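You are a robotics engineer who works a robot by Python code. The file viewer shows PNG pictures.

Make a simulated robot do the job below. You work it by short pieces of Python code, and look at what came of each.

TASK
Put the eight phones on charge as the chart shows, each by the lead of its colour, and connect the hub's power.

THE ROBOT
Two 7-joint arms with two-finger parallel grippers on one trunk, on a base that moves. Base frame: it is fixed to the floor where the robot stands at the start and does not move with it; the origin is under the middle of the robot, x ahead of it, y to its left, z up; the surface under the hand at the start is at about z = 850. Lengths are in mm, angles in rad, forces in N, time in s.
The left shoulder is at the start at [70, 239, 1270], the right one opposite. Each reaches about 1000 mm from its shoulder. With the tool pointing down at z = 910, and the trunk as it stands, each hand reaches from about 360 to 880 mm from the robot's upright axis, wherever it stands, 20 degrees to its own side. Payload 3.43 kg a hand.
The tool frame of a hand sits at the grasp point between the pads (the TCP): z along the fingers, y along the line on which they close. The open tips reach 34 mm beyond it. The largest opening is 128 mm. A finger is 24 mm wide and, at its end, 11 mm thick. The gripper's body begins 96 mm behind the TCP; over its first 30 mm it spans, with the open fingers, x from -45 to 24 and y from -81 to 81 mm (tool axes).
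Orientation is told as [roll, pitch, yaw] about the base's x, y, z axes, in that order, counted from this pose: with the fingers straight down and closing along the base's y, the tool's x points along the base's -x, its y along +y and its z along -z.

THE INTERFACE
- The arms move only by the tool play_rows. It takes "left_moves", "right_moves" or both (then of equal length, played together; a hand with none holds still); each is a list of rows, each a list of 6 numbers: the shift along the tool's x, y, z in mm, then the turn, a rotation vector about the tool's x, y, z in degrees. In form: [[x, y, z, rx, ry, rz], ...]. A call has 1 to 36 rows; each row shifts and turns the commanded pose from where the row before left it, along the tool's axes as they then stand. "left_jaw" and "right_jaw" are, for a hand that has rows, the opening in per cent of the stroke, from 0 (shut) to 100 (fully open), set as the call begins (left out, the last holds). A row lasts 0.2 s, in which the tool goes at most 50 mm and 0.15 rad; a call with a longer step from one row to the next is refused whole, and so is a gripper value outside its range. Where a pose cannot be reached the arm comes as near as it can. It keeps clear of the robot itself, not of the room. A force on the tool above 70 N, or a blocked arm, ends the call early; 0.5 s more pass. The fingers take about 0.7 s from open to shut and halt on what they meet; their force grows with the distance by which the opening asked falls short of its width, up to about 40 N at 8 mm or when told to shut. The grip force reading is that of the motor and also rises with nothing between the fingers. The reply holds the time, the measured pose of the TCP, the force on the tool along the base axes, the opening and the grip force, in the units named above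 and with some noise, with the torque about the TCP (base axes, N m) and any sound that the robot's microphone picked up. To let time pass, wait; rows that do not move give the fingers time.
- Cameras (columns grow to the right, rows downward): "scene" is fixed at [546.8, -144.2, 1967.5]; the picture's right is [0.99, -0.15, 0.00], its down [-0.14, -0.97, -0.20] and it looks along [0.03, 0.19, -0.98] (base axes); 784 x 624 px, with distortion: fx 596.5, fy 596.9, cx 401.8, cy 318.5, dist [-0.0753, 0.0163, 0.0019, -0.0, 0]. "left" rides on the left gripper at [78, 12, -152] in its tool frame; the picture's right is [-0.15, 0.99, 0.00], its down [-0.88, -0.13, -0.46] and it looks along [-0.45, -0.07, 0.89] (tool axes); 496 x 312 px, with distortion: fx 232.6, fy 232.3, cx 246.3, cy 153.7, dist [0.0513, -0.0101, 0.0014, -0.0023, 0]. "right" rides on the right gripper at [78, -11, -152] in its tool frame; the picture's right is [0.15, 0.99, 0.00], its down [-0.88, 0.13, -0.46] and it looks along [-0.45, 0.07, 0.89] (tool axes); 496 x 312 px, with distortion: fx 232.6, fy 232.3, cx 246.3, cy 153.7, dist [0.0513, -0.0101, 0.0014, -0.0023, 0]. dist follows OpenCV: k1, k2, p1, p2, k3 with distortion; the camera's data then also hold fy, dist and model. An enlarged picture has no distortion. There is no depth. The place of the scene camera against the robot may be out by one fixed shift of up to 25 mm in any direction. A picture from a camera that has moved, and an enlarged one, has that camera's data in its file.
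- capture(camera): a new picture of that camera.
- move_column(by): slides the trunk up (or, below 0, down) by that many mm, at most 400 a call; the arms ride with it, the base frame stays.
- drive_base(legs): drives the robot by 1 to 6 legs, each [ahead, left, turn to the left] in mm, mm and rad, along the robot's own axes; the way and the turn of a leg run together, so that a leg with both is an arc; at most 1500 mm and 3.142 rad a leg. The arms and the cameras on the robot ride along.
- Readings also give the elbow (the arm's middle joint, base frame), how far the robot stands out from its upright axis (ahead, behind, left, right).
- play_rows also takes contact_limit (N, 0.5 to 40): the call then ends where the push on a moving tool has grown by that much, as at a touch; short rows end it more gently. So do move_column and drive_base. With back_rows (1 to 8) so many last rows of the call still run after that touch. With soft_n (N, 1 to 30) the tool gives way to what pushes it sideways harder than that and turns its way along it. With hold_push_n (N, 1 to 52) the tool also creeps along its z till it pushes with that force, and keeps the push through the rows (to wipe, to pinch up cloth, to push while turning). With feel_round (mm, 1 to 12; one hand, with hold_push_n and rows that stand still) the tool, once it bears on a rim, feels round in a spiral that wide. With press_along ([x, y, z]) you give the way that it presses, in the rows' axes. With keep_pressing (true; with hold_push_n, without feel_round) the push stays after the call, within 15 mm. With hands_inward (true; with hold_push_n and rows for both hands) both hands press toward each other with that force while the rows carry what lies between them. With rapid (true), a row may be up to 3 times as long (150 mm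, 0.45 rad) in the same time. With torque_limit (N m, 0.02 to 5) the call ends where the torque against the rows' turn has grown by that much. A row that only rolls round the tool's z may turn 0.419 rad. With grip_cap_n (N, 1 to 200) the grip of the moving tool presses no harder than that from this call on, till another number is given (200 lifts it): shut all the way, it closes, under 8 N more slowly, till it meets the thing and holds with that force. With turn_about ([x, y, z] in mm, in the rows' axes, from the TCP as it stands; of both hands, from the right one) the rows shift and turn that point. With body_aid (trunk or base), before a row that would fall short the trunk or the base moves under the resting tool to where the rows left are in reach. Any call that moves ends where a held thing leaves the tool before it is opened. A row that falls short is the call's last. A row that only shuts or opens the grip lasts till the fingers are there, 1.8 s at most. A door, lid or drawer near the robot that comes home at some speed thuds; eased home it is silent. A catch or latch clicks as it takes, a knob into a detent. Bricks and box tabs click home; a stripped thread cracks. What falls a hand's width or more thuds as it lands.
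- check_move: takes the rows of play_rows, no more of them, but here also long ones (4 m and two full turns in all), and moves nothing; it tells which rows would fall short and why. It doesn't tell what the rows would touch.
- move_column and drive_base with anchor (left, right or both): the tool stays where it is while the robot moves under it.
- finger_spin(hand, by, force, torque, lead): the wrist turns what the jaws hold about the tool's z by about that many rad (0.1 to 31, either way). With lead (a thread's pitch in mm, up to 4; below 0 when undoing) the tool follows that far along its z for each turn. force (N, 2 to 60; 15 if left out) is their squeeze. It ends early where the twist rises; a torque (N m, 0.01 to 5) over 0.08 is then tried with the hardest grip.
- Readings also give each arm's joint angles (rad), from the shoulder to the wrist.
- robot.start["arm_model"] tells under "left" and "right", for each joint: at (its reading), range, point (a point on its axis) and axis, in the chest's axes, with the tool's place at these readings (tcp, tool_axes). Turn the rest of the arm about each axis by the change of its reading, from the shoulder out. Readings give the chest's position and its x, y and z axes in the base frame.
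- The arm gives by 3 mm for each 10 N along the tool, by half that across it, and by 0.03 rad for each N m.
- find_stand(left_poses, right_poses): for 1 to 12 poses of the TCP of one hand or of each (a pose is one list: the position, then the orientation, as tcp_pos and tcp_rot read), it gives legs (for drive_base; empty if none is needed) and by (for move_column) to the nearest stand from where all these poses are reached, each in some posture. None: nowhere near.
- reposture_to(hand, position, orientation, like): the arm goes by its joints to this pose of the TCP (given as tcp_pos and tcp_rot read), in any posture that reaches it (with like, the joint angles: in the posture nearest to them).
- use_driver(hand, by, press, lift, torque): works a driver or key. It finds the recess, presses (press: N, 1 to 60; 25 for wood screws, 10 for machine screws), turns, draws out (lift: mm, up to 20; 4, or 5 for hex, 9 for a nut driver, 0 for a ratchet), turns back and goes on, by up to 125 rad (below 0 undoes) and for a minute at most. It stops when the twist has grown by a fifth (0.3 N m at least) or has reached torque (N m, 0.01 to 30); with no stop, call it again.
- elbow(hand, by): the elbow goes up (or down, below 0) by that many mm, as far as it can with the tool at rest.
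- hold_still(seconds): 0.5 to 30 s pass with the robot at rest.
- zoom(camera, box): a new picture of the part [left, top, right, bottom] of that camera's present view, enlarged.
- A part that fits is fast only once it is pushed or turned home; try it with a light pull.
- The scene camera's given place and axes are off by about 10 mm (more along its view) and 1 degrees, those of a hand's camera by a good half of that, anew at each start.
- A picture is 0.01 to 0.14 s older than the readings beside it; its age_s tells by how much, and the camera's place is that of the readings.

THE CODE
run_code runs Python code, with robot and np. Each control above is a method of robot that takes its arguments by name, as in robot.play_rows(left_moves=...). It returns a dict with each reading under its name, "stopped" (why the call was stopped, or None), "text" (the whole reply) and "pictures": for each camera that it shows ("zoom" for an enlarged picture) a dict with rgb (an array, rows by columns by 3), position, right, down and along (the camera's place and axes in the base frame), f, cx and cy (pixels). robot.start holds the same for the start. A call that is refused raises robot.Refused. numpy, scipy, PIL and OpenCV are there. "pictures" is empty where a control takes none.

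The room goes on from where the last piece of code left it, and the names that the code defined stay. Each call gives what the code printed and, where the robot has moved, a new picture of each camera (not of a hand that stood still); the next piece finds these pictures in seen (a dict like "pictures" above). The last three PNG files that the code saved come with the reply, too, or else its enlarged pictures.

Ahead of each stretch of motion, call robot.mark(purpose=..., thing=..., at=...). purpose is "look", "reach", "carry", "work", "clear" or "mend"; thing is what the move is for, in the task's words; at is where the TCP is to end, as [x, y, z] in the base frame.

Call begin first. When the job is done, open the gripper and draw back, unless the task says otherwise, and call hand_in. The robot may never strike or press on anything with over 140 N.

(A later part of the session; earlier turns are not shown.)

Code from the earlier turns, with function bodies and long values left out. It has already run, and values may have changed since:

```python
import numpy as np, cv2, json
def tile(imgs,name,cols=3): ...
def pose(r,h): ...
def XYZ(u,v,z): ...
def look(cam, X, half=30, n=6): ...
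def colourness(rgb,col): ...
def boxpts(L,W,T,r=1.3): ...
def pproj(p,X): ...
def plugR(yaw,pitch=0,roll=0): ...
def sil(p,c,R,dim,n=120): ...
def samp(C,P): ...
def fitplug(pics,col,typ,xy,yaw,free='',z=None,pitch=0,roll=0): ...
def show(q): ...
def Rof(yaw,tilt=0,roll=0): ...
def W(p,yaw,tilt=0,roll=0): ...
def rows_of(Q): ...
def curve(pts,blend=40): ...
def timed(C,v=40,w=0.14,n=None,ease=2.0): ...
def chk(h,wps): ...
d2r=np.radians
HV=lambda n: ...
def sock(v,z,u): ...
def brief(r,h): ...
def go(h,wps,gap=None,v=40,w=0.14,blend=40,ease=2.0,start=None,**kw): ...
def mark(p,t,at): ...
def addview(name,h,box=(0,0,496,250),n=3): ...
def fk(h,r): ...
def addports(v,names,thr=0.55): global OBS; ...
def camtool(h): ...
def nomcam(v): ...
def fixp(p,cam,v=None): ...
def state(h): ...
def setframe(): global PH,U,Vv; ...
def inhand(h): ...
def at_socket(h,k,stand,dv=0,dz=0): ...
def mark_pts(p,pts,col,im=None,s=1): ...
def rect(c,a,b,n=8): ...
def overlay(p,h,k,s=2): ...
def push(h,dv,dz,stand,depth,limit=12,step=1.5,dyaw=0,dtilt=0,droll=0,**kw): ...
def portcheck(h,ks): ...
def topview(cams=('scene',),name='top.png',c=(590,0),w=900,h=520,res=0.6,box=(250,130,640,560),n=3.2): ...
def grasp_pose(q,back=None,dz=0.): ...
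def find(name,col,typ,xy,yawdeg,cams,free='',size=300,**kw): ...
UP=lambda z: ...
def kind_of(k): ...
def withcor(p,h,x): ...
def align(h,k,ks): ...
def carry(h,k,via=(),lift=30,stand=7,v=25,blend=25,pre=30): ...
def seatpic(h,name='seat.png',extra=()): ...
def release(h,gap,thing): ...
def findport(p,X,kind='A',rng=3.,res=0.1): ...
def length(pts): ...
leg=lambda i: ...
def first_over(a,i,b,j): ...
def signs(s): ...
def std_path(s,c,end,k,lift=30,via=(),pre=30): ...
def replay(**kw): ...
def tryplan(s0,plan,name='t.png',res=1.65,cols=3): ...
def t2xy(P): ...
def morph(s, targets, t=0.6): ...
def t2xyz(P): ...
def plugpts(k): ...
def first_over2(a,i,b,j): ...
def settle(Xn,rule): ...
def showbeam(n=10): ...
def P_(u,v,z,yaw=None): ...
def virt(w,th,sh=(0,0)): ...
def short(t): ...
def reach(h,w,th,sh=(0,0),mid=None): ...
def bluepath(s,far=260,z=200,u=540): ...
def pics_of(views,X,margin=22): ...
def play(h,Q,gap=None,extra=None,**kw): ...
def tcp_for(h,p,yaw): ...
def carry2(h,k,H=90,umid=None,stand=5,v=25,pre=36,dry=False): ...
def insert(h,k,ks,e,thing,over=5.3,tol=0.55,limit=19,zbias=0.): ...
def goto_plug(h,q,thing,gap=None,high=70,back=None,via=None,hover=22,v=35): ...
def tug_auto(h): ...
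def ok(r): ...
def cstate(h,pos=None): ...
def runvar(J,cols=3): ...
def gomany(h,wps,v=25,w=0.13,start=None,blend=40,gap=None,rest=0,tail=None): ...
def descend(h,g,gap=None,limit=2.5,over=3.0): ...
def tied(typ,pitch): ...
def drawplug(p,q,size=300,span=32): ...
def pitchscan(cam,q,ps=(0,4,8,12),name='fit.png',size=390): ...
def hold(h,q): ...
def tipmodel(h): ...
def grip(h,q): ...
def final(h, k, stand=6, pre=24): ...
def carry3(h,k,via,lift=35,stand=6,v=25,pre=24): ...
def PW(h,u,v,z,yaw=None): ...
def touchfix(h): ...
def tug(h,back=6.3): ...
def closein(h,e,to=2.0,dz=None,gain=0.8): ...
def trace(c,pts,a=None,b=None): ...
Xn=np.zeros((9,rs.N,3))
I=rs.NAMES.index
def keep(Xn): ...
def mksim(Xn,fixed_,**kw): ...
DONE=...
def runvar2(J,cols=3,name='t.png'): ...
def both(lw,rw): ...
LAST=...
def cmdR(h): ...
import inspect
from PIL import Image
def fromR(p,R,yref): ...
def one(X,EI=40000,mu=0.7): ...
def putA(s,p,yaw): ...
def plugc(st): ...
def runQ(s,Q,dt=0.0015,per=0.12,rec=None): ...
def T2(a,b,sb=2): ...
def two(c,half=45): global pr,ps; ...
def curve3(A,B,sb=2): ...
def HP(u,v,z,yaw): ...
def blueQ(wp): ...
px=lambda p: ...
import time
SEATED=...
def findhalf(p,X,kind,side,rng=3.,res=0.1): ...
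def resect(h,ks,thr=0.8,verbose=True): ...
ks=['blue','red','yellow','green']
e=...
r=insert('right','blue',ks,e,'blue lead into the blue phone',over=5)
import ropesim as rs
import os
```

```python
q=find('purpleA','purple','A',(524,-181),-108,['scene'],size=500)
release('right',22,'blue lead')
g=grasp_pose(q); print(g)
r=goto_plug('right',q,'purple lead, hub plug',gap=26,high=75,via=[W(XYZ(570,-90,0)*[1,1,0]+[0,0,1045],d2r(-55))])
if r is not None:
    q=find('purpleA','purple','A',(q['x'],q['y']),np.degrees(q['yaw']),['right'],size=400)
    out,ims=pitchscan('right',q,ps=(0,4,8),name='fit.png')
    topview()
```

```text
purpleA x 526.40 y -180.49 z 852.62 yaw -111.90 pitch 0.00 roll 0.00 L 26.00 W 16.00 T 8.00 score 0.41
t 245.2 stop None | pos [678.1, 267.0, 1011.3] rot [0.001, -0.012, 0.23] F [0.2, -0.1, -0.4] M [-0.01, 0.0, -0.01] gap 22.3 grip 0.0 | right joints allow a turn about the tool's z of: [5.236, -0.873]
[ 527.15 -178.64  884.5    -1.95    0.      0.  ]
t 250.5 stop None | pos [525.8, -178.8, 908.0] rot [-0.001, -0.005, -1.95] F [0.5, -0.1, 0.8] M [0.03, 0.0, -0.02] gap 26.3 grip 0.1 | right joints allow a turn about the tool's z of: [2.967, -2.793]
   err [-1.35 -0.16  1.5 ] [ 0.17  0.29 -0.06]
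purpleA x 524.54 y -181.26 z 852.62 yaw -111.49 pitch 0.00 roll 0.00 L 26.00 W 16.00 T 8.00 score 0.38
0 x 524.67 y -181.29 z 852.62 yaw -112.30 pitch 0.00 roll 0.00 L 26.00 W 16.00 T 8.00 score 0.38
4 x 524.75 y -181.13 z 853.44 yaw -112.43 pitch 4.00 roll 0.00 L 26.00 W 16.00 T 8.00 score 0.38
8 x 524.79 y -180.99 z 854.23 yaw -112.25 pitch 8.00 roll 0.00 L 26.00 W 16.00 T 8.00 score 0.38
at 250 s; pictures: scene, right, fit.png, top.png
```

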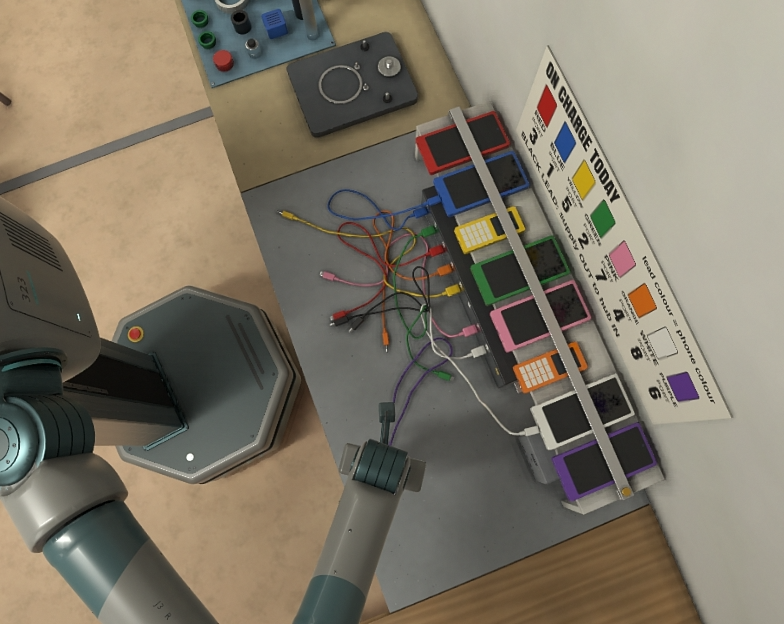

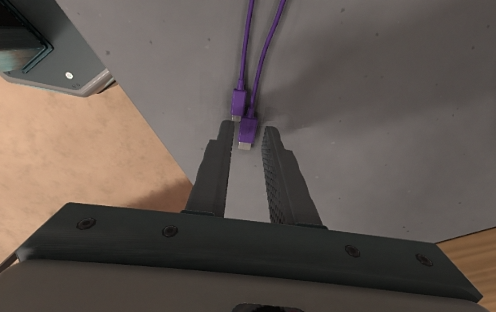

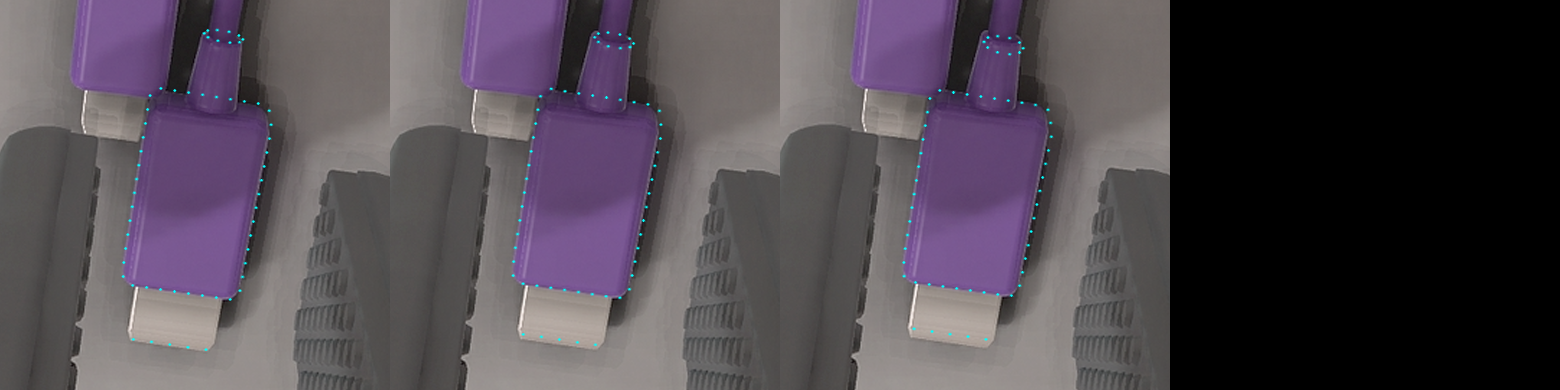

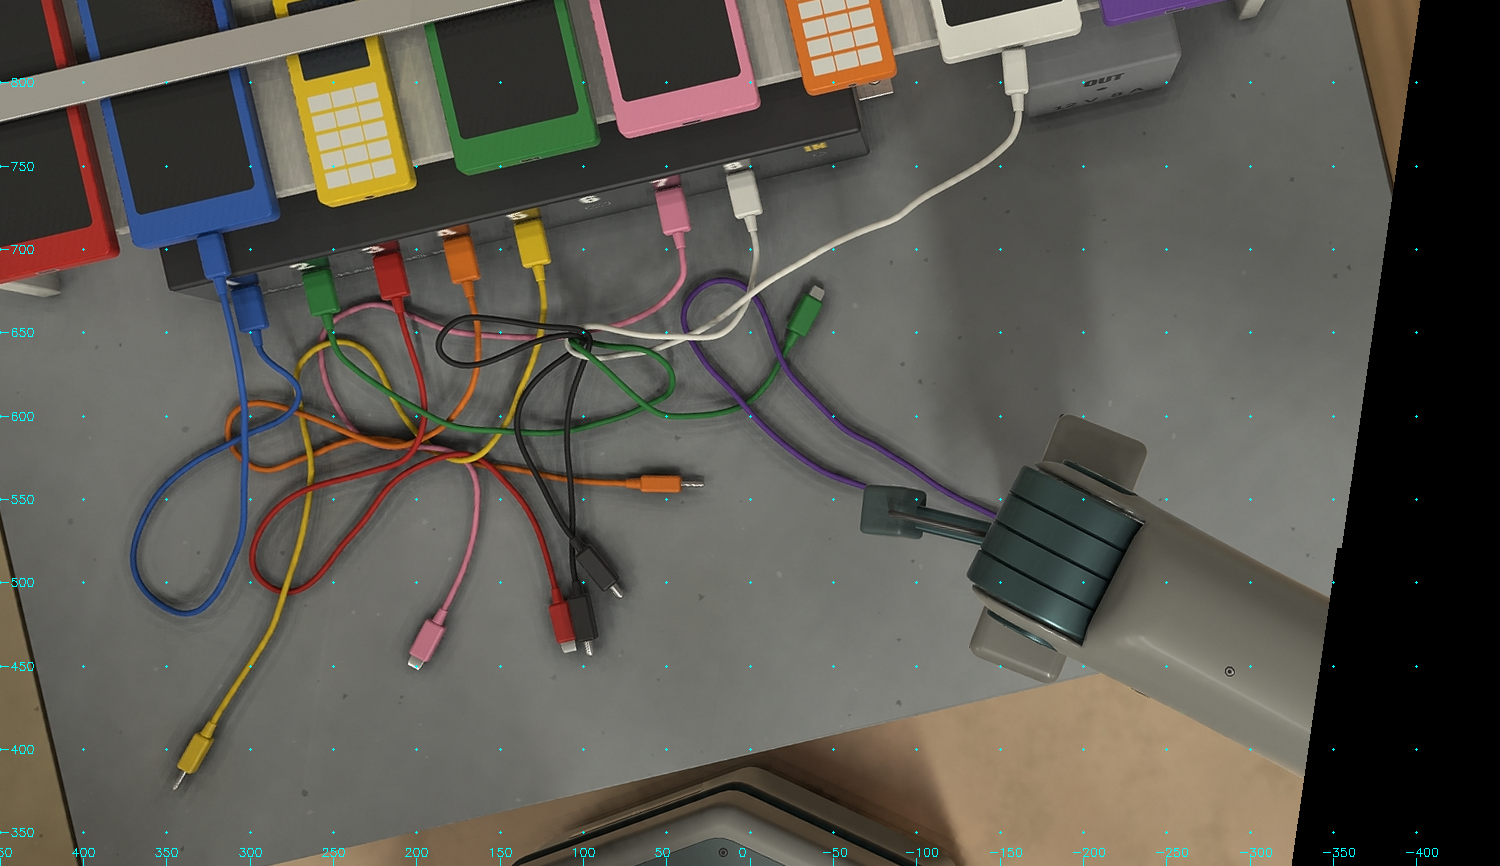

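```python
topview(name='z1.png',c=(630,70),w=230,h=130,res=0.16,box=(385,255,460,385),n=6)
topview(name='z2.png',c=(570,220),w=330,h=240,res=0.24,box=(300,170,450,330),n=5)
z=robot.zoom(camera='scene',box=[500,395,570,460])
Image.fromarray(z['pictures']['zoom']['rgb']).rotate(90,expand=True).save('z3.png')
```

```text
at 250 s; pictures: z1.png, z2.png, z3.png
```

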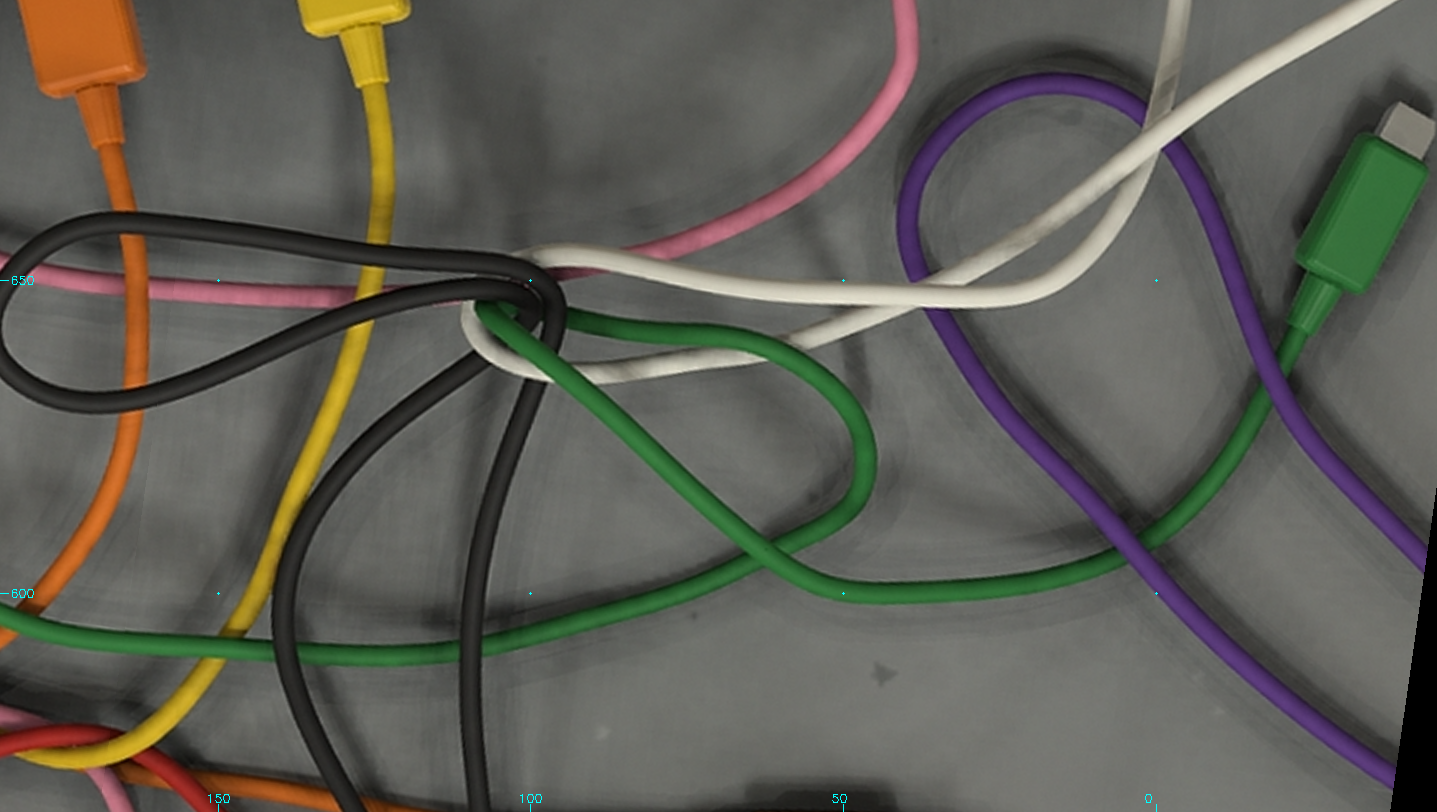

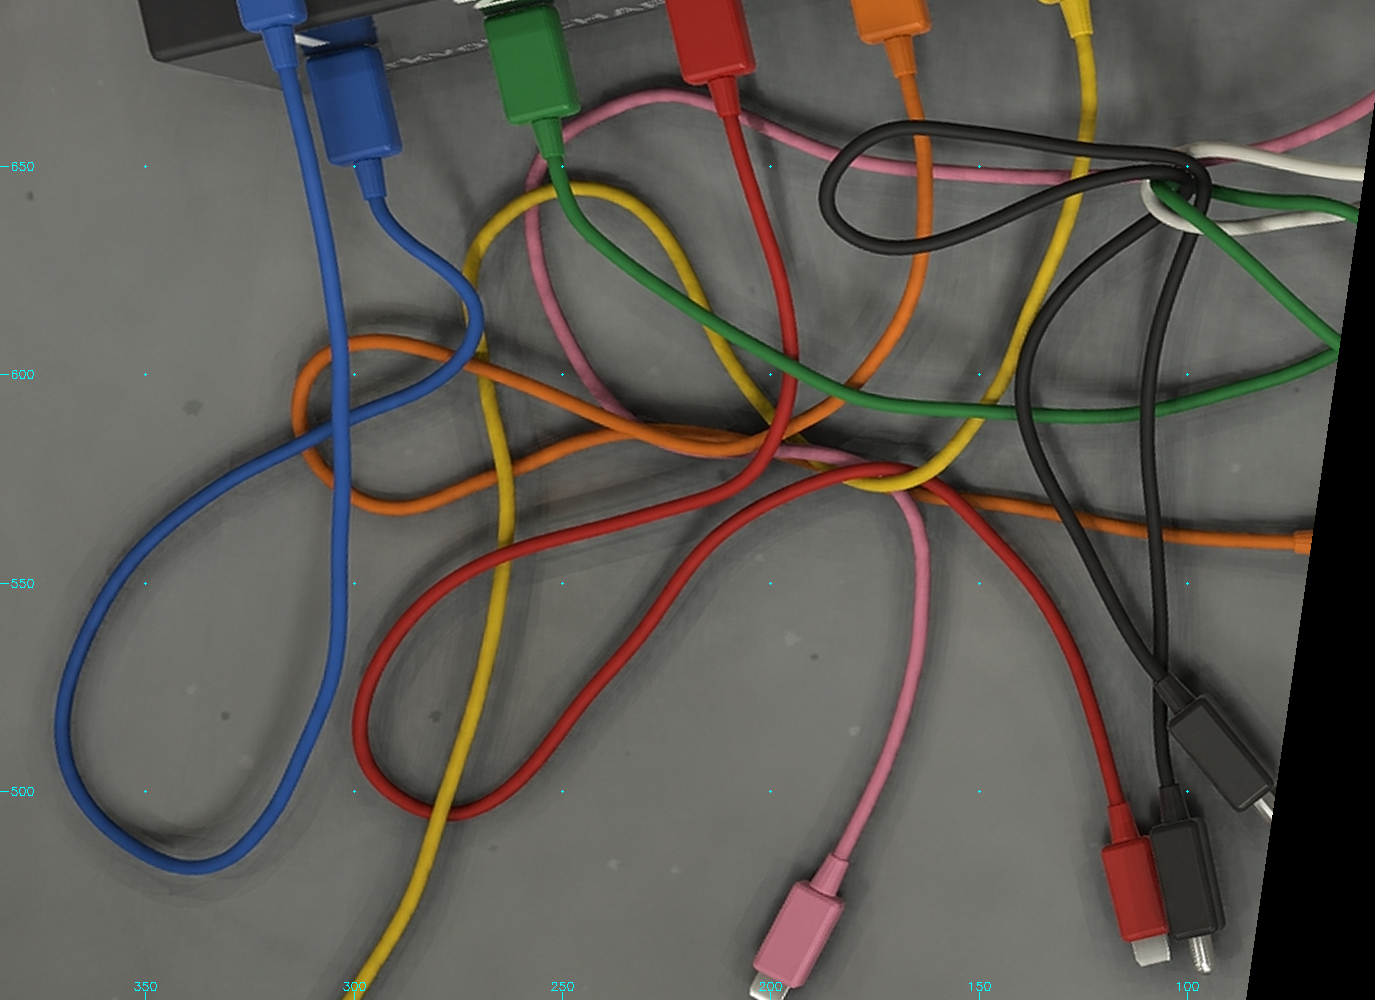

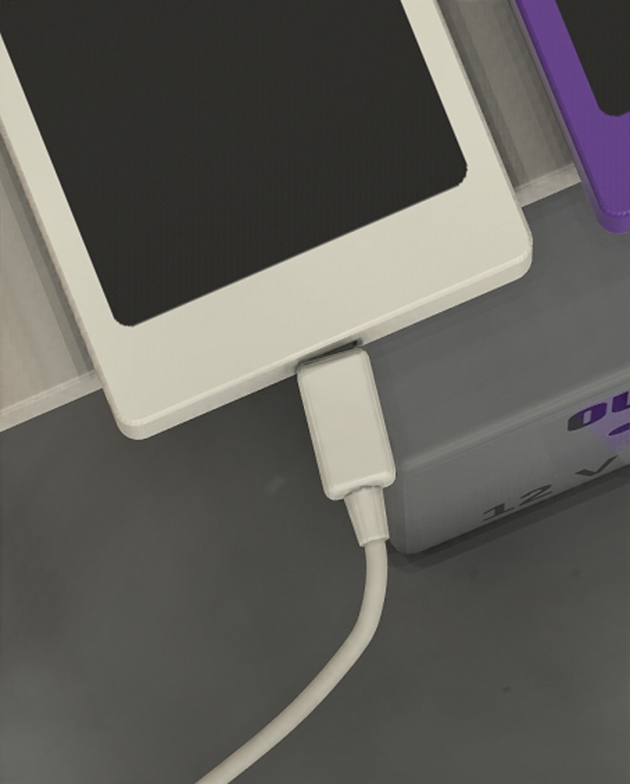

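```python
import ropesim as rs, ropeplan as rp
def zz(pts,c,res,W_,H_):
    # pixels of a close-up top view -> pixels of the default top view
    out=[]
    for k,r,z in pts:
        x=c[0]-(r-(H_-1)/2)*res; y=c[1]-(k-(W_-1)/2)*res; out.append((749.5-y/0.6,432.5-(x-590)/0.6,z))
    return out
A1=lambda p:zz(p,(630,70),0.16,1437,812); A2=lambda p:zz(p,(570,220),0.24,1375,1000)
def tr3(c,P,a=None,b=None):
    P=[t2xyz([p])[0] if not isinstance(p,np.ndarray) else p for p in P]; P=np.array(P)
    if a: P=np.vstack([plugpts(a),P])
    if b: P=np.vstack([P,plugpts(b)[::-1]])
    Q,L=rs.resample(P); print(c,round(L)); return Q
KN=t2xyz(A1([(520,310,62)]))[0]; print(KN)
kk=lambda dx,dy,dz: KN+np.array([dx,dy,dz],float)
Xd={}
Xd['orange']=tr3('orange',A2([(922,150,36),(918,280,24),(860,380,14),(770,440,13),(680,440,11),(580,405,9),(480,362,7),(380,342,3),(305,380,2),(305,450,2),(380,508,2),(500,475,2),(620,435,2),(730,440,2),(820,468,2),(930,497,2),(1100,524,2)])+[(600,482,3),(640,484,5),(682,484,5)],a='h4')
Xd['red']=tr3('red',A2([(755,200,38),(790,330,26),(775,440,18),(720,495,12),(600,525,8),(490,560,7),(385,645,2),(360,740,2),(410,805,2),(480,810,2),(560,720,2),(660,600,2),(740,520,4),(850,475,10),(910,472,9),(980,525,4),(1060,630,2),(1110,780,2),(1125,845,3.4),(1143,935,3.4)]),a='h3')
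Xd['pink']=tr3('pink',[(682,275,36),(660,308,22),(610,327,6),(540,337,2)]+A2([(950,172,2),(800,140,2),(670,95,2),(560,140,2),(532,220,2),(560,330,2),(630,420,6),(720,450,6.5),(820,455,9),(890,485,6),(922,560,2),(905,710,2),(850,835,2),(822,893,3.4),(778,980,3.4)]),a='h7')
Xd['yellow']=tr3('yellow',A2([(1088,110,38),(1060,250,26),(1010,370,15),(950,450,14),(890,486,15),(835,470,5),(780,420,4),(720,330,3),(660,220,4),(570,187,6),(480,245,3),(475,330,2),(500,440,6),(505,540,2),(480,700,2),(440,810,6),(400,920,2)])+[(235,685,2),(207,735,5),(185,770,5)],a='h5')
Xd['white']=tr3('white',A1([(1175,40,38),(1150,150,36),(1090,255,42),(1000,295,52),(860,292,58),(720,280,60)])+[kk(12,-16,-1),kk(11,0,-1),kk(6,11,-2),kk(-4,12,-3),kk(-10,0,-4),kk(-10,-16,-6)]+A1([(760,355,48),(900,310,44),(1040,230,46),(1160,130,50)])+[(830,245,52),(900,215,64),(945,185,85),(1000,160,115)],a='h8',b='white')
Xd['black']=tr3('black',[(612,586,6),(582,548,8),(565,528,12)]+A2([(1085,570,18),(1030,450,26),(1035,330,34)])+[kk(-17,18,-20),kk(-5,8,-14),kk(1,3,-4),kk(2,6,6),kk(0,18,14),kk(-7,36,20),kk(-15,58,24),kk(-12,76,26),kk(0,79,26),kk(11,62,24),kk(9,35,18),kk(7,14,11),kk(5,-2,9),kk(-1,-7,2),kk(-5,-4,-10),kk(-16,2,-20)]+A2([(1150,360,32),(1150,520,18),(1160,680,3),(1170,790,5),(1180,825,6),(1198,935,6)]))
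Xd['green']=tr3('green',A2([(580,230,36),(680,305,33),(790,365,28),(900,403,21),(1020,415,19),(1150,410,14)])+A1([(740,565,16),(850,505,30),(858,420,46),(770,345,58)])+[kk(-1,-22,2),kk(2,-8,-5),kk(-1,-1,-2),kk(-4,2,4),kk(-10,-4,6),kk(-20,-14,-2)]+A1([(720,515,36),(830,588,18),(980,585,5),(1130,550,2),(1230,460,2),(1300,335,3),(1332,275,3.4),(1395,150,3.4)]),a='h2')
Xd['blue']=tr3('blue',A2([(400,238,38),(470,295,28),(460,362,18),(370,410,12),(280,450,7),(150,545,2),(70,680,2),(85,800,2),(190,868,2),(285,790,6),(330,660,20),(342,500,45),(338,330,80),(315,180,115)]),a='h1',b='blue')
Xd['purple']=tr3('purple',[np.array([519.8,-193.3,4]),np.array([529.5,-169.3,4]),(1000,520,2),(920,472,2),(845,428,2)]+A1([(1330,470,4),(1270,375,6),(1215,230,2),(1140,110,2),(1050,82,2),(940,125,2),(910,240,2),(970,380,2),(1130,545,6),(1300,715,2)])+[(880,495,2),(950,522,2),(988,535,3.4),(1025,550,3.4)])
Xn=np.array([Xd[c] for c in rs.NAMES])
DONE=[('orange',0,'h4'),('white',0,'h8'),('white',1,'white'),('pink',0,'h7'),('red',0,'h3'),('yellow',0,'h5'),('green',0,'h2'),('blue',0,'h1'),('blue',1,'blue')]
def mksim2(Xn,fixed_,**kw):
    s=rs.Sim(Xn,**dict(dict(EI=40000,mu=0.6,mp=3,muc=0.9),**kw))
    for c,e,k in fixed_: s.put(c,e,rs.sk(k)[:3],rs.PH)
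    return s
def link(a,b):
    # Gauss integral of two open curves
    r=(a[:-1,None]+a[1:,None])/2-(b[None,:-1]+b[None,1:])/2; return (np.cross(np.diff(a,axis=0)[:,None],np.diff(b,axis=0)[None])*r).sum(-1).__truediv__(np.linalg.norm(r,axis=-1)**3).sum()/4/np.pi
SIM=mksim2(Xn,DONE); im0=SIM.draw(0.7); SIM.run(0.6); im1=SIM.draw(0.7)
Image.fromarray(np.vstack([im0[100:620,:1000],im1[100:620,:1000]])).save('t.png')
```

```text
[640.87  88.69  62.  ]
orange 566
red 560
pink 563
yellow 571
white 577
black 589
green 564
blue 557
purple 572
at 250 s; pictures: t.png
```

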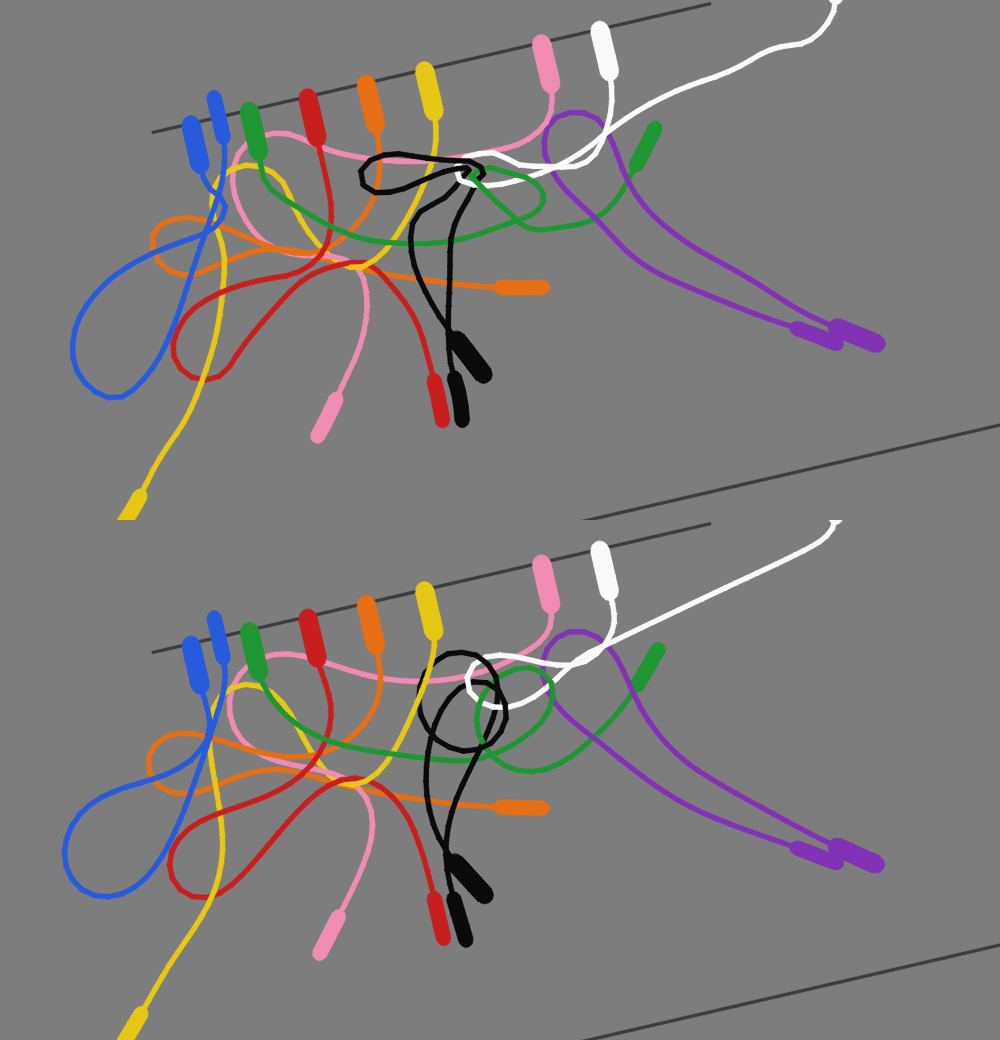

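```python
import ropesim as rs, pickle, subprocess, sys, os
SIM=mksim2(Xn,DONE)
ids=np.array([i for c in ('white','black','green') for i in range(rs.NAMES.index(c)*58,rs.NAMES.index(c)*58+58) if np.linalg.norm(SIM.x[i]-KN)<30 or (c=='black' and SIM.x[i,2]>60)])
SIM.fix[('knot',0)]=(ids,SIM.x[ids].copy()); SIM.run(0.3)
open('var3.py','w').write('''
import pickle,numpy as np,copy
import ropesim as rs, ropeplan as rp
from multiprocessing import Pool
S0=rs.Sim.__new__(rs.Sim); S0.__dict__=pickle.load(open('s0.pkl','rb'))
def job(a):
    name,steps,par=a; s=copy.deepcopy(S0); s.EI,s.mu,s.muc=par; txt=[];ims=[]
    for c,end,k,path in steps:
        if c=='unpin': s.fix.pop(('knot',0)); continue
        p,yaw,_=s.pose(c,end); P=[np.r_[p+[0,0,35],np.nan]] if (c,end) not in s.fix else []
        P+=[np.r_[u*rs.U+v*rs.Vv+z*rs.EZ,np.radians(y)] for u,v,z,y in path]
        if k: P+=[rs.sk(k,22,0),rs.sk(k,12),rs.sk(k)]
        r=rp.do(s,c,end,k or 'h1',path=P)
        txt.append(rp.fmt(r)); ims.append(s.draw(1.3,name+str(par))[30:340,30:630])
    txt.append(str([(c,e,s.status(c,e)[3],s.status(c,e)[0].round().tolist(),round(np.degrees(s.status(c,e)[1]))) for c in rs.NAMES for e in (0,1) if (c,e) not in s.fix]))
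    return (name,par),txt,ims,s.x
if __name__=='__main__':
    J=pickle.load(open('jobs.pkl','rb')); pickle.dump(Pool(2).map(job,J,chunksize=1),open('var.pkl','wb'))
''')
def runvar3(J,cols=3,name='t.png'):
    pickle.dump(SIM.__dict__,open('s0.pkl','wb')); pickle.dump(J,open('jobs.pkl','wb'))
    r_=subprocess.run([sys.executable,'var3.py'],capture_output=True,text=True,env=dict(os.environ,OMP_NUM_THREADS='1',OPENBLAS_NUM_THREADS='1')); print(r_.stderr[-800:])
    R_=pickle.load(open('var.pkl','rb'))
    for a,txt,ims,x in R_: print(a); print('   '+'\n   '.join(txt))
    tile([im for a,t,ims,x in R_ for im in ims],name,cols); return R_
par=(40000,0.6,0.9)
end=[(675,-82,130,13),(686,-82,70,13)]
J=[('low',[('purple',0,'h6',[(450,-250,70,-100),(450,-110,100,-30),(580,-82,140,13)]+end)],par),
   ('high',[('purple',0,'h6',[(480,-280,200,-100),(500,-150,370,-40),(600,-82,260,13)]+end)],par),
   ('right',[('purple',0,'h6',[(440,-450,110,-110),(430,-260,170,-60),(500,-90,170,0),(600,-82,150,13)]+end)],par),
   ('back',[('purple',0,'h6',[(380,-270,160,-100),(370,-110,230,-30),(520,-82,200,13)]+end)],par)]
t0=time.time(); R_=runvar3(J,cols=2); print(time.time()-t0)
```

```text
('low', (40000, 0.6, 0.9))
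   purpleA->h6 at [ 524. -182.    4.] yaw -114 pit 0 cov [] block [] T 58/25
   [('orange', 1, [], [559.0, 53.0, 4.0], -92), ('red', 1, ['black'], [479.0, 113.0, 4.0], -167), ('pink', 1, [], [468.0, 191.0, 4.0], 153), ('yellow', 1, [], [408.0, 326.0, 4.0], 147), ('black', 0, ['black'], [503.0, 84.0, 4.0], -146), ('black', 1, ['black', 'red'], [481.0, 99.0, 4.0], -170), ('green', 1, ['white'], [659.0, -34.0, 4.0], -25), ('purple', 1, [], [526.0, -149.0, 4.0], -110)]
('high', (40000, 0.6, 0.9))
   purpleA->h6 at [ 524. -182.    4.] yaw -114 pit 0 cov [] block [] T 52/25
   [('orange', 1, [], [559.0, 53.0, 4.0], -92), ('red', 1, ['black'], [478.0, 112.0, 4.0], -167), ('pink', 1, [], [467.0, 191.0, 4.0], 152), ('yellow', 1, [], [411.0, 324.0, 4.0], 145), ('black', 0, ['black'], [503.0, 84.0, 4.0], -146), ('black', 1, ['black', 'red'], [481.0, 99.0, 4.0], -170), ('green', 1, ['white'], [659.0, -34.0, 4.0], -25), ('purple', 1, [], [525.0, -152.0, 4.0], -111)]
('right', (40000, 0.6, 0.9))
   purpleA->h6 at [ 524. -182.    4.] yaw -114 pit 0 cov [] block [] T 64/26
   [('orange', 1, [], [559.0, 53.0, 4.0], -92), ('red', 1, ['black'], [479.0, 112.0, 4.0], -167), ('pink', 1, [], [468.0, 191.0, 4.0], 153), ('yellow', 1, [], [410.0, 325.0, 4.0], 147), ('black', 0, ['black'], [503.0, 84.0, 4.0], -146), ('black', 1, ['black', 'red'], [481.0, 99.0, 4.0], -170), ('green', 1, [], [659.0, -34.0, 4.0], -24), ('purple', 1, [], [525.0, -152.0, 4.0], -111)]
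('back', (40000, 0.6, 0.9))
   purpleA->h6 at [ 524. -182.    4.] yaw -114 pit 0 cov [] block [] T 80/25
   [('orange', 1, ['purple'], [558.0, 53.0, 4.0], -93), ('red', 1, ['black'], [479.0, 112.0, 4.0], -167), ('pink', 1, [], [468.0, 191.0, 4.0], 153), ('yellow', 1, [], [410.0, 324.0, 4.0], 147), ('black', 0, ['black'], [503.0, 84.0, 4.0], -146), ('black', 1, ['black', 'red'], [481.0, 99.0, 4.0], -170), ('green', 1, ['white'], [659.0, -35.0, 4.0], -31), ('purple', 1, [], [526.0, -151.0, 4.0], -110)]
23.031553745269775
at 250 s; pictures: t.png
```

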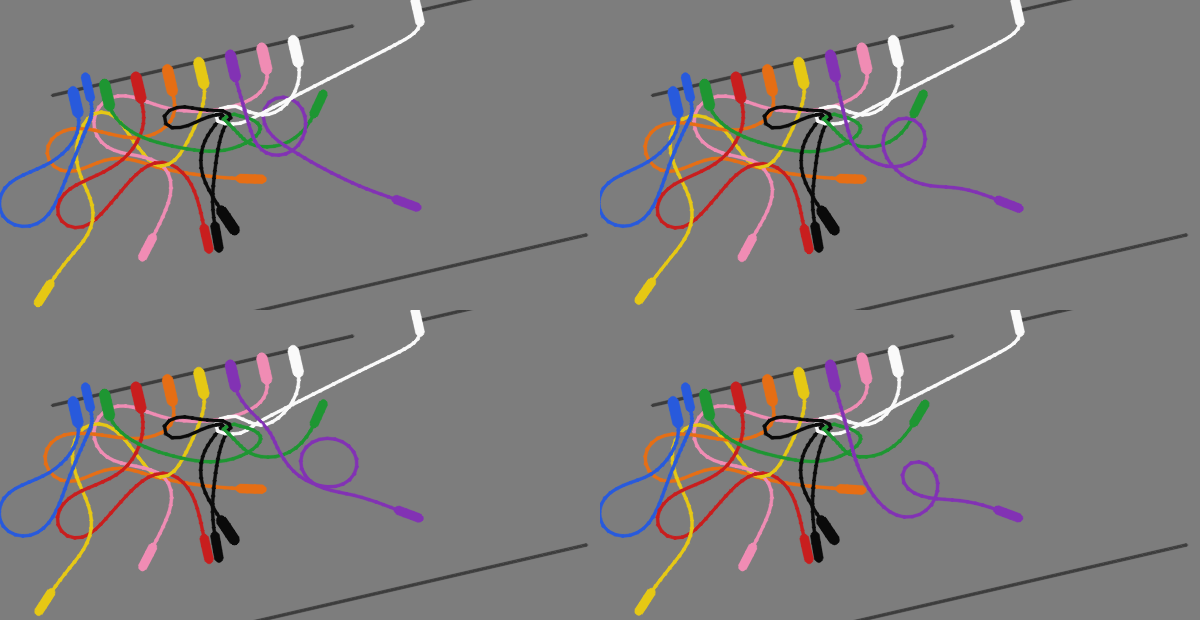

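```python
rest=[('green',1,'green',[(610,-170,90,-10),(640,-90,150,13)]),('unpin',0,0,0),
      ('black',0,'IN',[(540,-90,90,-100),(600,-200,120,-20),(675,-214,110,13),(686,-214,70,13)]),
      ('black',1,'OUT',[(520,-170,80,-110),(580,-330,90,-30),(640,-382,60,13)]),
      ('purple',1,'purple',[(520,-380,110,-60),(620,-420,140,13)])]
J=[('S1',[('purple',0,'h6',[(490,-470,80,-112),(560,-430,150,-70),(565,-150,160,-10),(620,-82,140,13)]+end)]+rest,par),
   ('right',[('purple',0,'h6',[(450,-420,110,-110),(450,-260,170,-60),(520,-90,170,0),(600,-82,150,13)]+end)]+rest,par)]
t0=time.time(); R_=runvar3(J,cols=3); print(time.time()-t0)
```

```text
('S1', (40000, 0.6, 0.9))
   purpleA->h6 at [ 524. -182.    4.] yaw -114 pit 0 cov [] block [] T 25/25
   greenS->green at [659. -34.   4.] yaw -23 pit 0 cov ['purple'] block [] T 33/25
   blackA->IN at [503.  84.   4.] yaw -146 pit -0 cov ['black'] block [] T 39/17
   blackS->OUT at [480. 100.   4.] yaw -171 pit 0 cov ['red'] block [] T 63/25
   purpleS->purple at [ 525. -153.    4.] yaw -111 pit 0 cov [] block [] T 29/14
   [('orange', 1, [], [559.0, 53.0, 4.0], -92), ('red', 1, [], [484.0, 114.0, 4.0], -176), ('pink', 1, [], [471.0, 189.0, 4.0], 153), ('yellow', 1, [], [423.0, 315.0, 4.0], 137)]
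('right', (40000, 0.6, 0.9))
   purpleA->h6 at [ 524. -182.    4.] yaw -114 pit 0 cov [] block [] T 67/26
   greenS->green at [659. -34.   4.] yaw -23 pit 2 cov ['purple', 'white'] block [] T 30/25
   blackA->IN at [503.  84.   4.] yaw -146 pit -0 cov ['black'] block [] T 45/17
   blackS->OUT at [482. 101.   4.] yaw -173 pit 0 cov ['red'] block [] T 71/31
   purpleS->purple at [ 525. -153.    4.] yaw -111 pit 0 cov [] block [] T 31/19
   [('orange', 1, [], [559.0, 53.0, 4.0], -92), ('red', 1, [], [484.0, 114.0, 4.0], -176), ('pink', 1, [], [475.0, 188.0, 4.0], 149), ('yellow', 1, [], [424.0, 314.0, 4.0], 139)]
34.62276101112366
at 250 s; pictures: t.png
```

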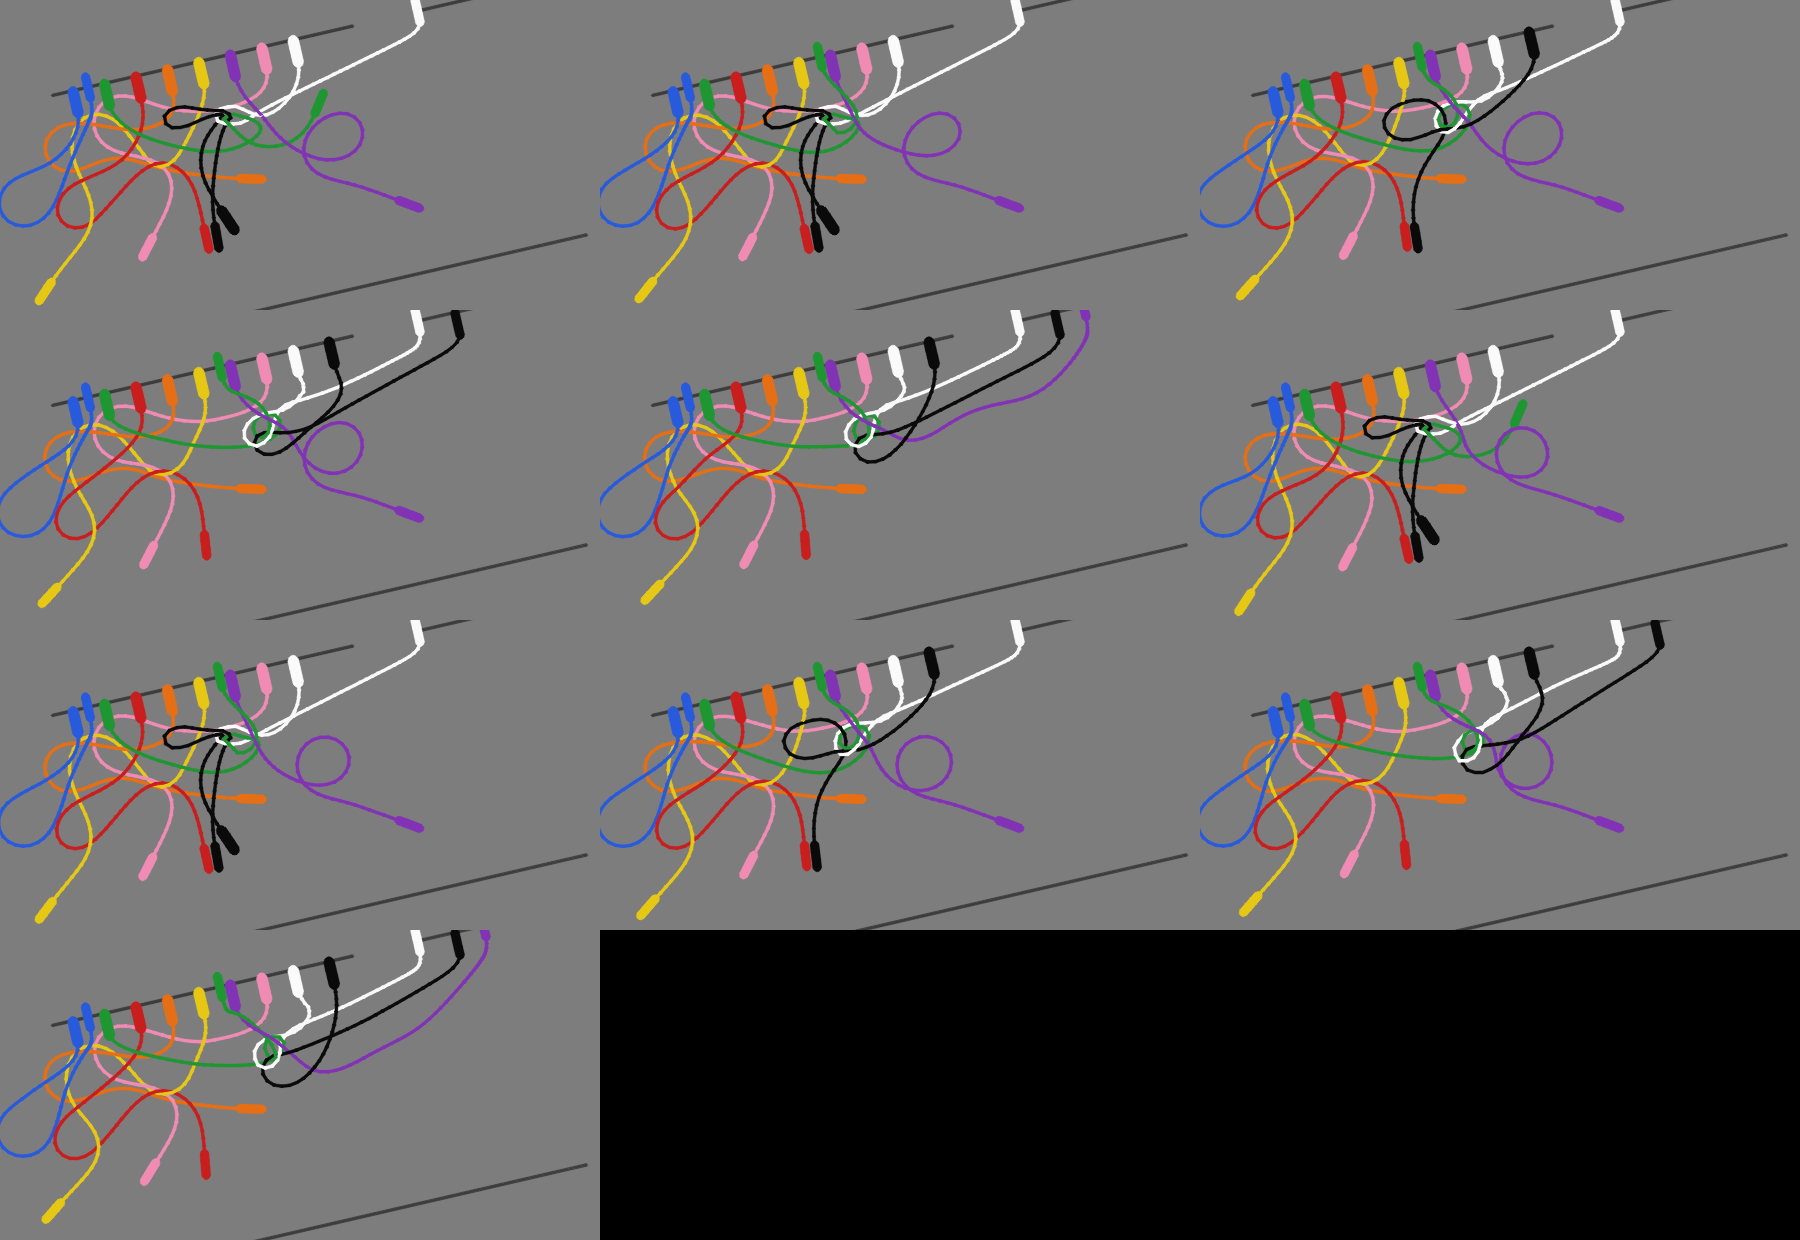

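```python
pa=('purple',0,'h6',[(415,-270,140,-100),(385,-150,220,-40),(530,-110,200,5)]+end)
pb=('purple',0,'h6',[(440,-260,90,-100),(430,-130,130,-35),(560,-95,150,13)]+end)
J=[('back2',[pa,rest[0]],par),('back2',[pa,rest[0]],(60000,0.8,1.0)),('low2',[pb,rest[0]],par),('low2',[pb,rest[0]],(60000,0.8,1.0))]
t0=time.time(); R_=runvar3(J,cols=2); print(time.time()-t0)
```

```text
('back2', (40000, 0.6, 0.9))
   purpleA->h6 at [ 524. -182.    4.] yaw -114 pit 0 cov [] block [] T 77/25
   greenS->green at [659. -35.   4.] yaw -32 pit 0 cov ['white'] block [] T 25/25
   [('orange', 1, ['purple'], [559.0, 53.0, 4.0], -93), ('red', 1, ['black'], [479.0, 112.0, 4.0], -168), ('pink', 1, [], [467.0, 191.0, 4.0], 153), ('yellow', 1, [], [413.0, 323.0, 4.0], 142), ('black', 0, ['black'], [503.0, 84.0, 4.0], -146), ('black', 1, ['black', 'red'], [481.0, 99.0, 4.0], -170), ('purple', 1, [], [525.0, -152.0, 4.0], -111)]
('back2', (60000, 0.8, 1.0))
   purpleA->h6 at [ 524. -182.    4.] yaw -114 pit 0 cov [] block [] T 74/24
   greenS->green at [660. -35.   4.] yaw -31 pit 0 cov ['white'] block [] T 25/24
   [('orange', 1, ['purple'], [559.0, 53.0, 4.0], -94), ('red', 1, ['black'], [481.0, 113.0, 4.0], -169), ('pink', 1, [], [474.0, 188.0, 4.0], 152), ('yellow', 1, [], [415.0, 321.0, 4.0], 134), ('black', 0, ['black'], [500.0, 82.0, 4.0], -144), ('black', 1, ['black', 'red'], [481.0, 99.0, 4.0], -171), ('purple', 1, [], [526.0, -151.0, 4.0], -112)]
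('low2', (40000, 0.6, 0.9))
   purpleA->h6 at [ 524. -182.    4.] yaw -114 pit 0 cov [] block [] T 60/25
   greenS->green at [660. -35.   4.] yaw -27 pit 1 cov ['white'] block [] T 26/25
   [('orange', 1, [], [559.0, 53.0, 4.0], -92), ('red', 1, ['black'], [479.0, 113.0, 4.0], -168), ('pink', 1, [], [469.0, 191.0, 4.0], 153), ('yellow', 1, [], [412.0, 324.0, 4.0], 145), ('black', 0, ['black'], [503.0, 84.0, 4.0], -146), ('black', 1, ['black', 'red'], [481.0, 99.0, 4.0], -170), ('purple', 1, [], [526.0, -150.0, 4.0], -110)]
('low2', (60000, 0.8, 1.0))
   purpleA->h6 at [ 524. -182.    4.] yaw -114 pit 0 cov [] block [] T 63/24
   greenS->green at [659. -34.   4.] yaw -30 pit 4 cov ['purple', 'white'] block [] T 44/24
   [('orange', 1, ['purple'], [559.0, 53.0, 4.0], -92), ('red', 1, ['black'], [480.0, 113.0, 4.0], -171), ('pink', 1, [], [471.0, 189.0, 4.0], 152), ('yellow', 1, [], [413.0, 322.0, 4.0], 136), ('black', 0, ['black'], [500.0, 82.0, 4.0], -144), ('black', 1, ['black', 'red'], [481.0, 99.0, 4.0], -171), ('purple', 1, [], [528.0, -141.0, 4.0], -113)]
22.7922682762146
at 250 s; pictures: t.png
```

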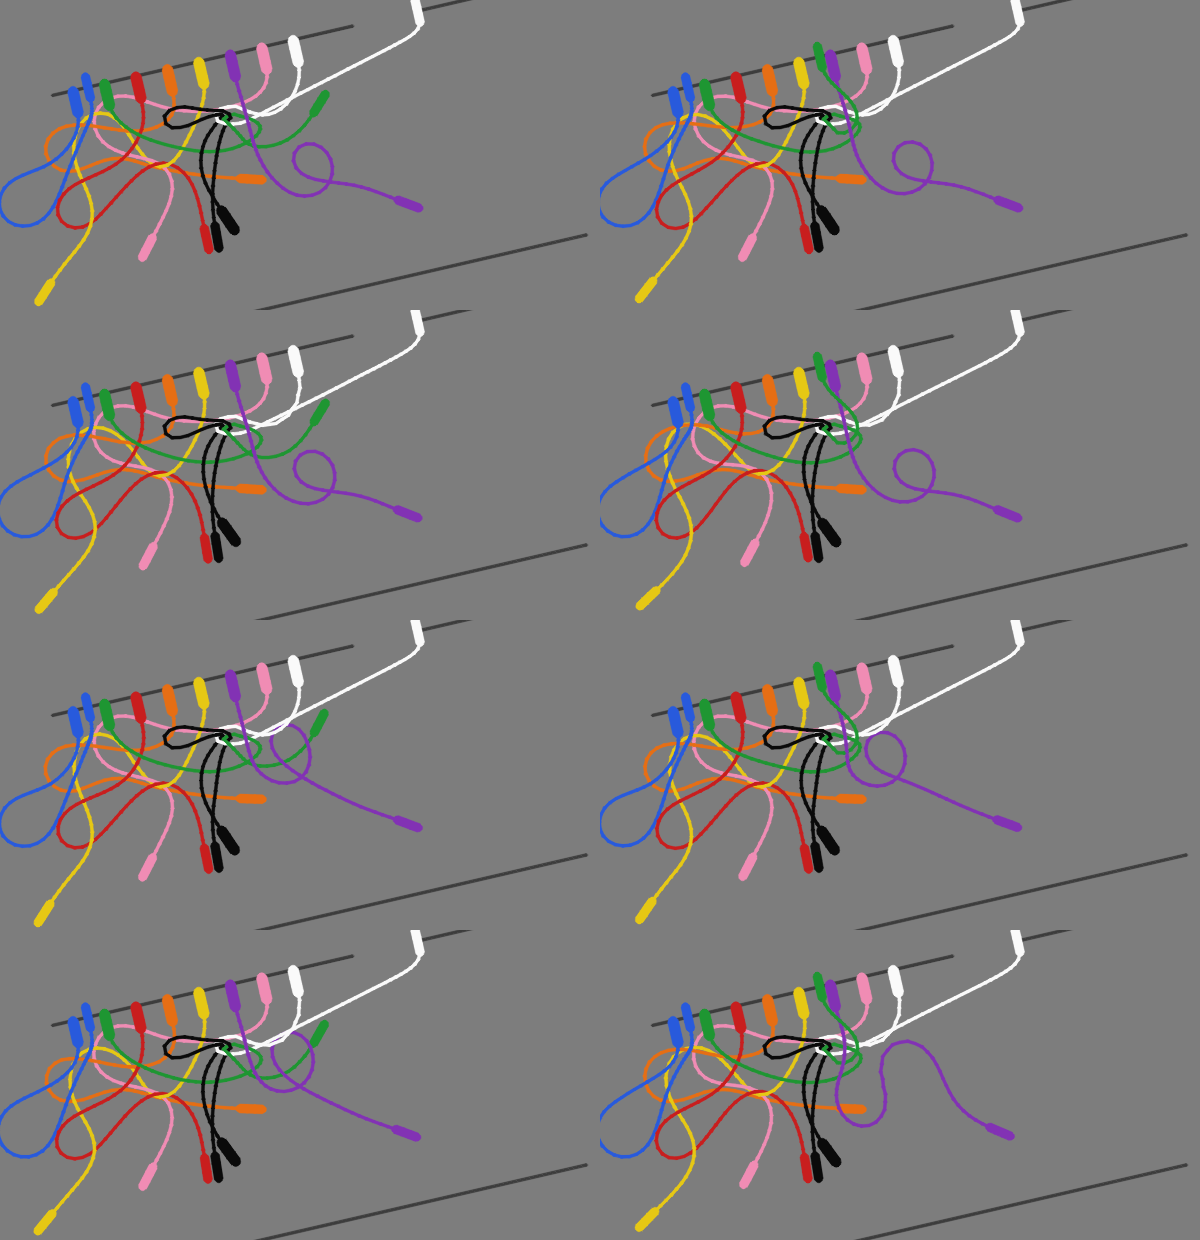

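```python
q=out[0]; q['yaw']=d2r(-111.8); g=grasp_pose(q,back=1.3); d=np.array([np.cos(q['yaw']),np.sin(q['yaw']),0])
r=descend('right',g+W(6.0*d,0),gap=25); touched=r['stopped'] is not None
s=cstate('right'); zz_=s[2]+(0.6 if touched else 0.)
e1=g.copy(); e1[2]=zz_
r=play('right',np.array([s,s*0.7+e1*0.3+UP(0.4),s*0.3+e1*0.7+UP(0.2),e1]))
p=look('right',[q['x'],q['y'],q['z']]); q2=fitplug([p],'purple','A',(q['x'],q['y']),q['yaw']); t,R=pose(LAST,'right'); print(show(q2),R.T@(np.array([q2['x'],q2['y'],q2['z']])-t))
tile([drawplug(p,q2,700,34)],'fit.png',1)
```

```text
t 253.2 stop stopped in row 11 (right hand): the force on the tool changed by as much as was asked; the commanded pose now lies on the row's line, as far along as the tool got | pos [524.6, -184.9, 885.0] rot [-0.001, -0.005, -1.95] F [-0.3, 0.1, -0.8] M [-0.03, -0.01, 0.02] gap 25.3 grip 0.0 | right joints allow a turn about the tool's z of: [2.967, -2.793] / stopped in row 11 (right hand): the force on the tool changed by as much as was asked; the commanded pose now lies on the row's line, as far along as the tool got
   err [1.67 0.75 3.2 ] [ 0.07  0.29 -0.06]
t 254.5 stop None | pos [526.1, -180.8, 885.1] rot [-0.001, -0.005, -1.95] F [1.0, -0.1, 0.3] M [-0.02, 0.04, 0.0] gap 25.3 grip 0.2 | right joints allow a turn about the tool's z of: [2.967, -2.793]
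   err [ 0.94 -0.72 -0.5 ] [ 0.07  0.29 -0.06]
x 526.89 y -183.46 z 852.62 yaw -114.07 pitch 0.00 roll 0.00 L 26.00 W 16.00 T 8.00 score 0.39 [-2.02  1.75 32.49]
at 255 s; pictures: scene, right, fit.png
```

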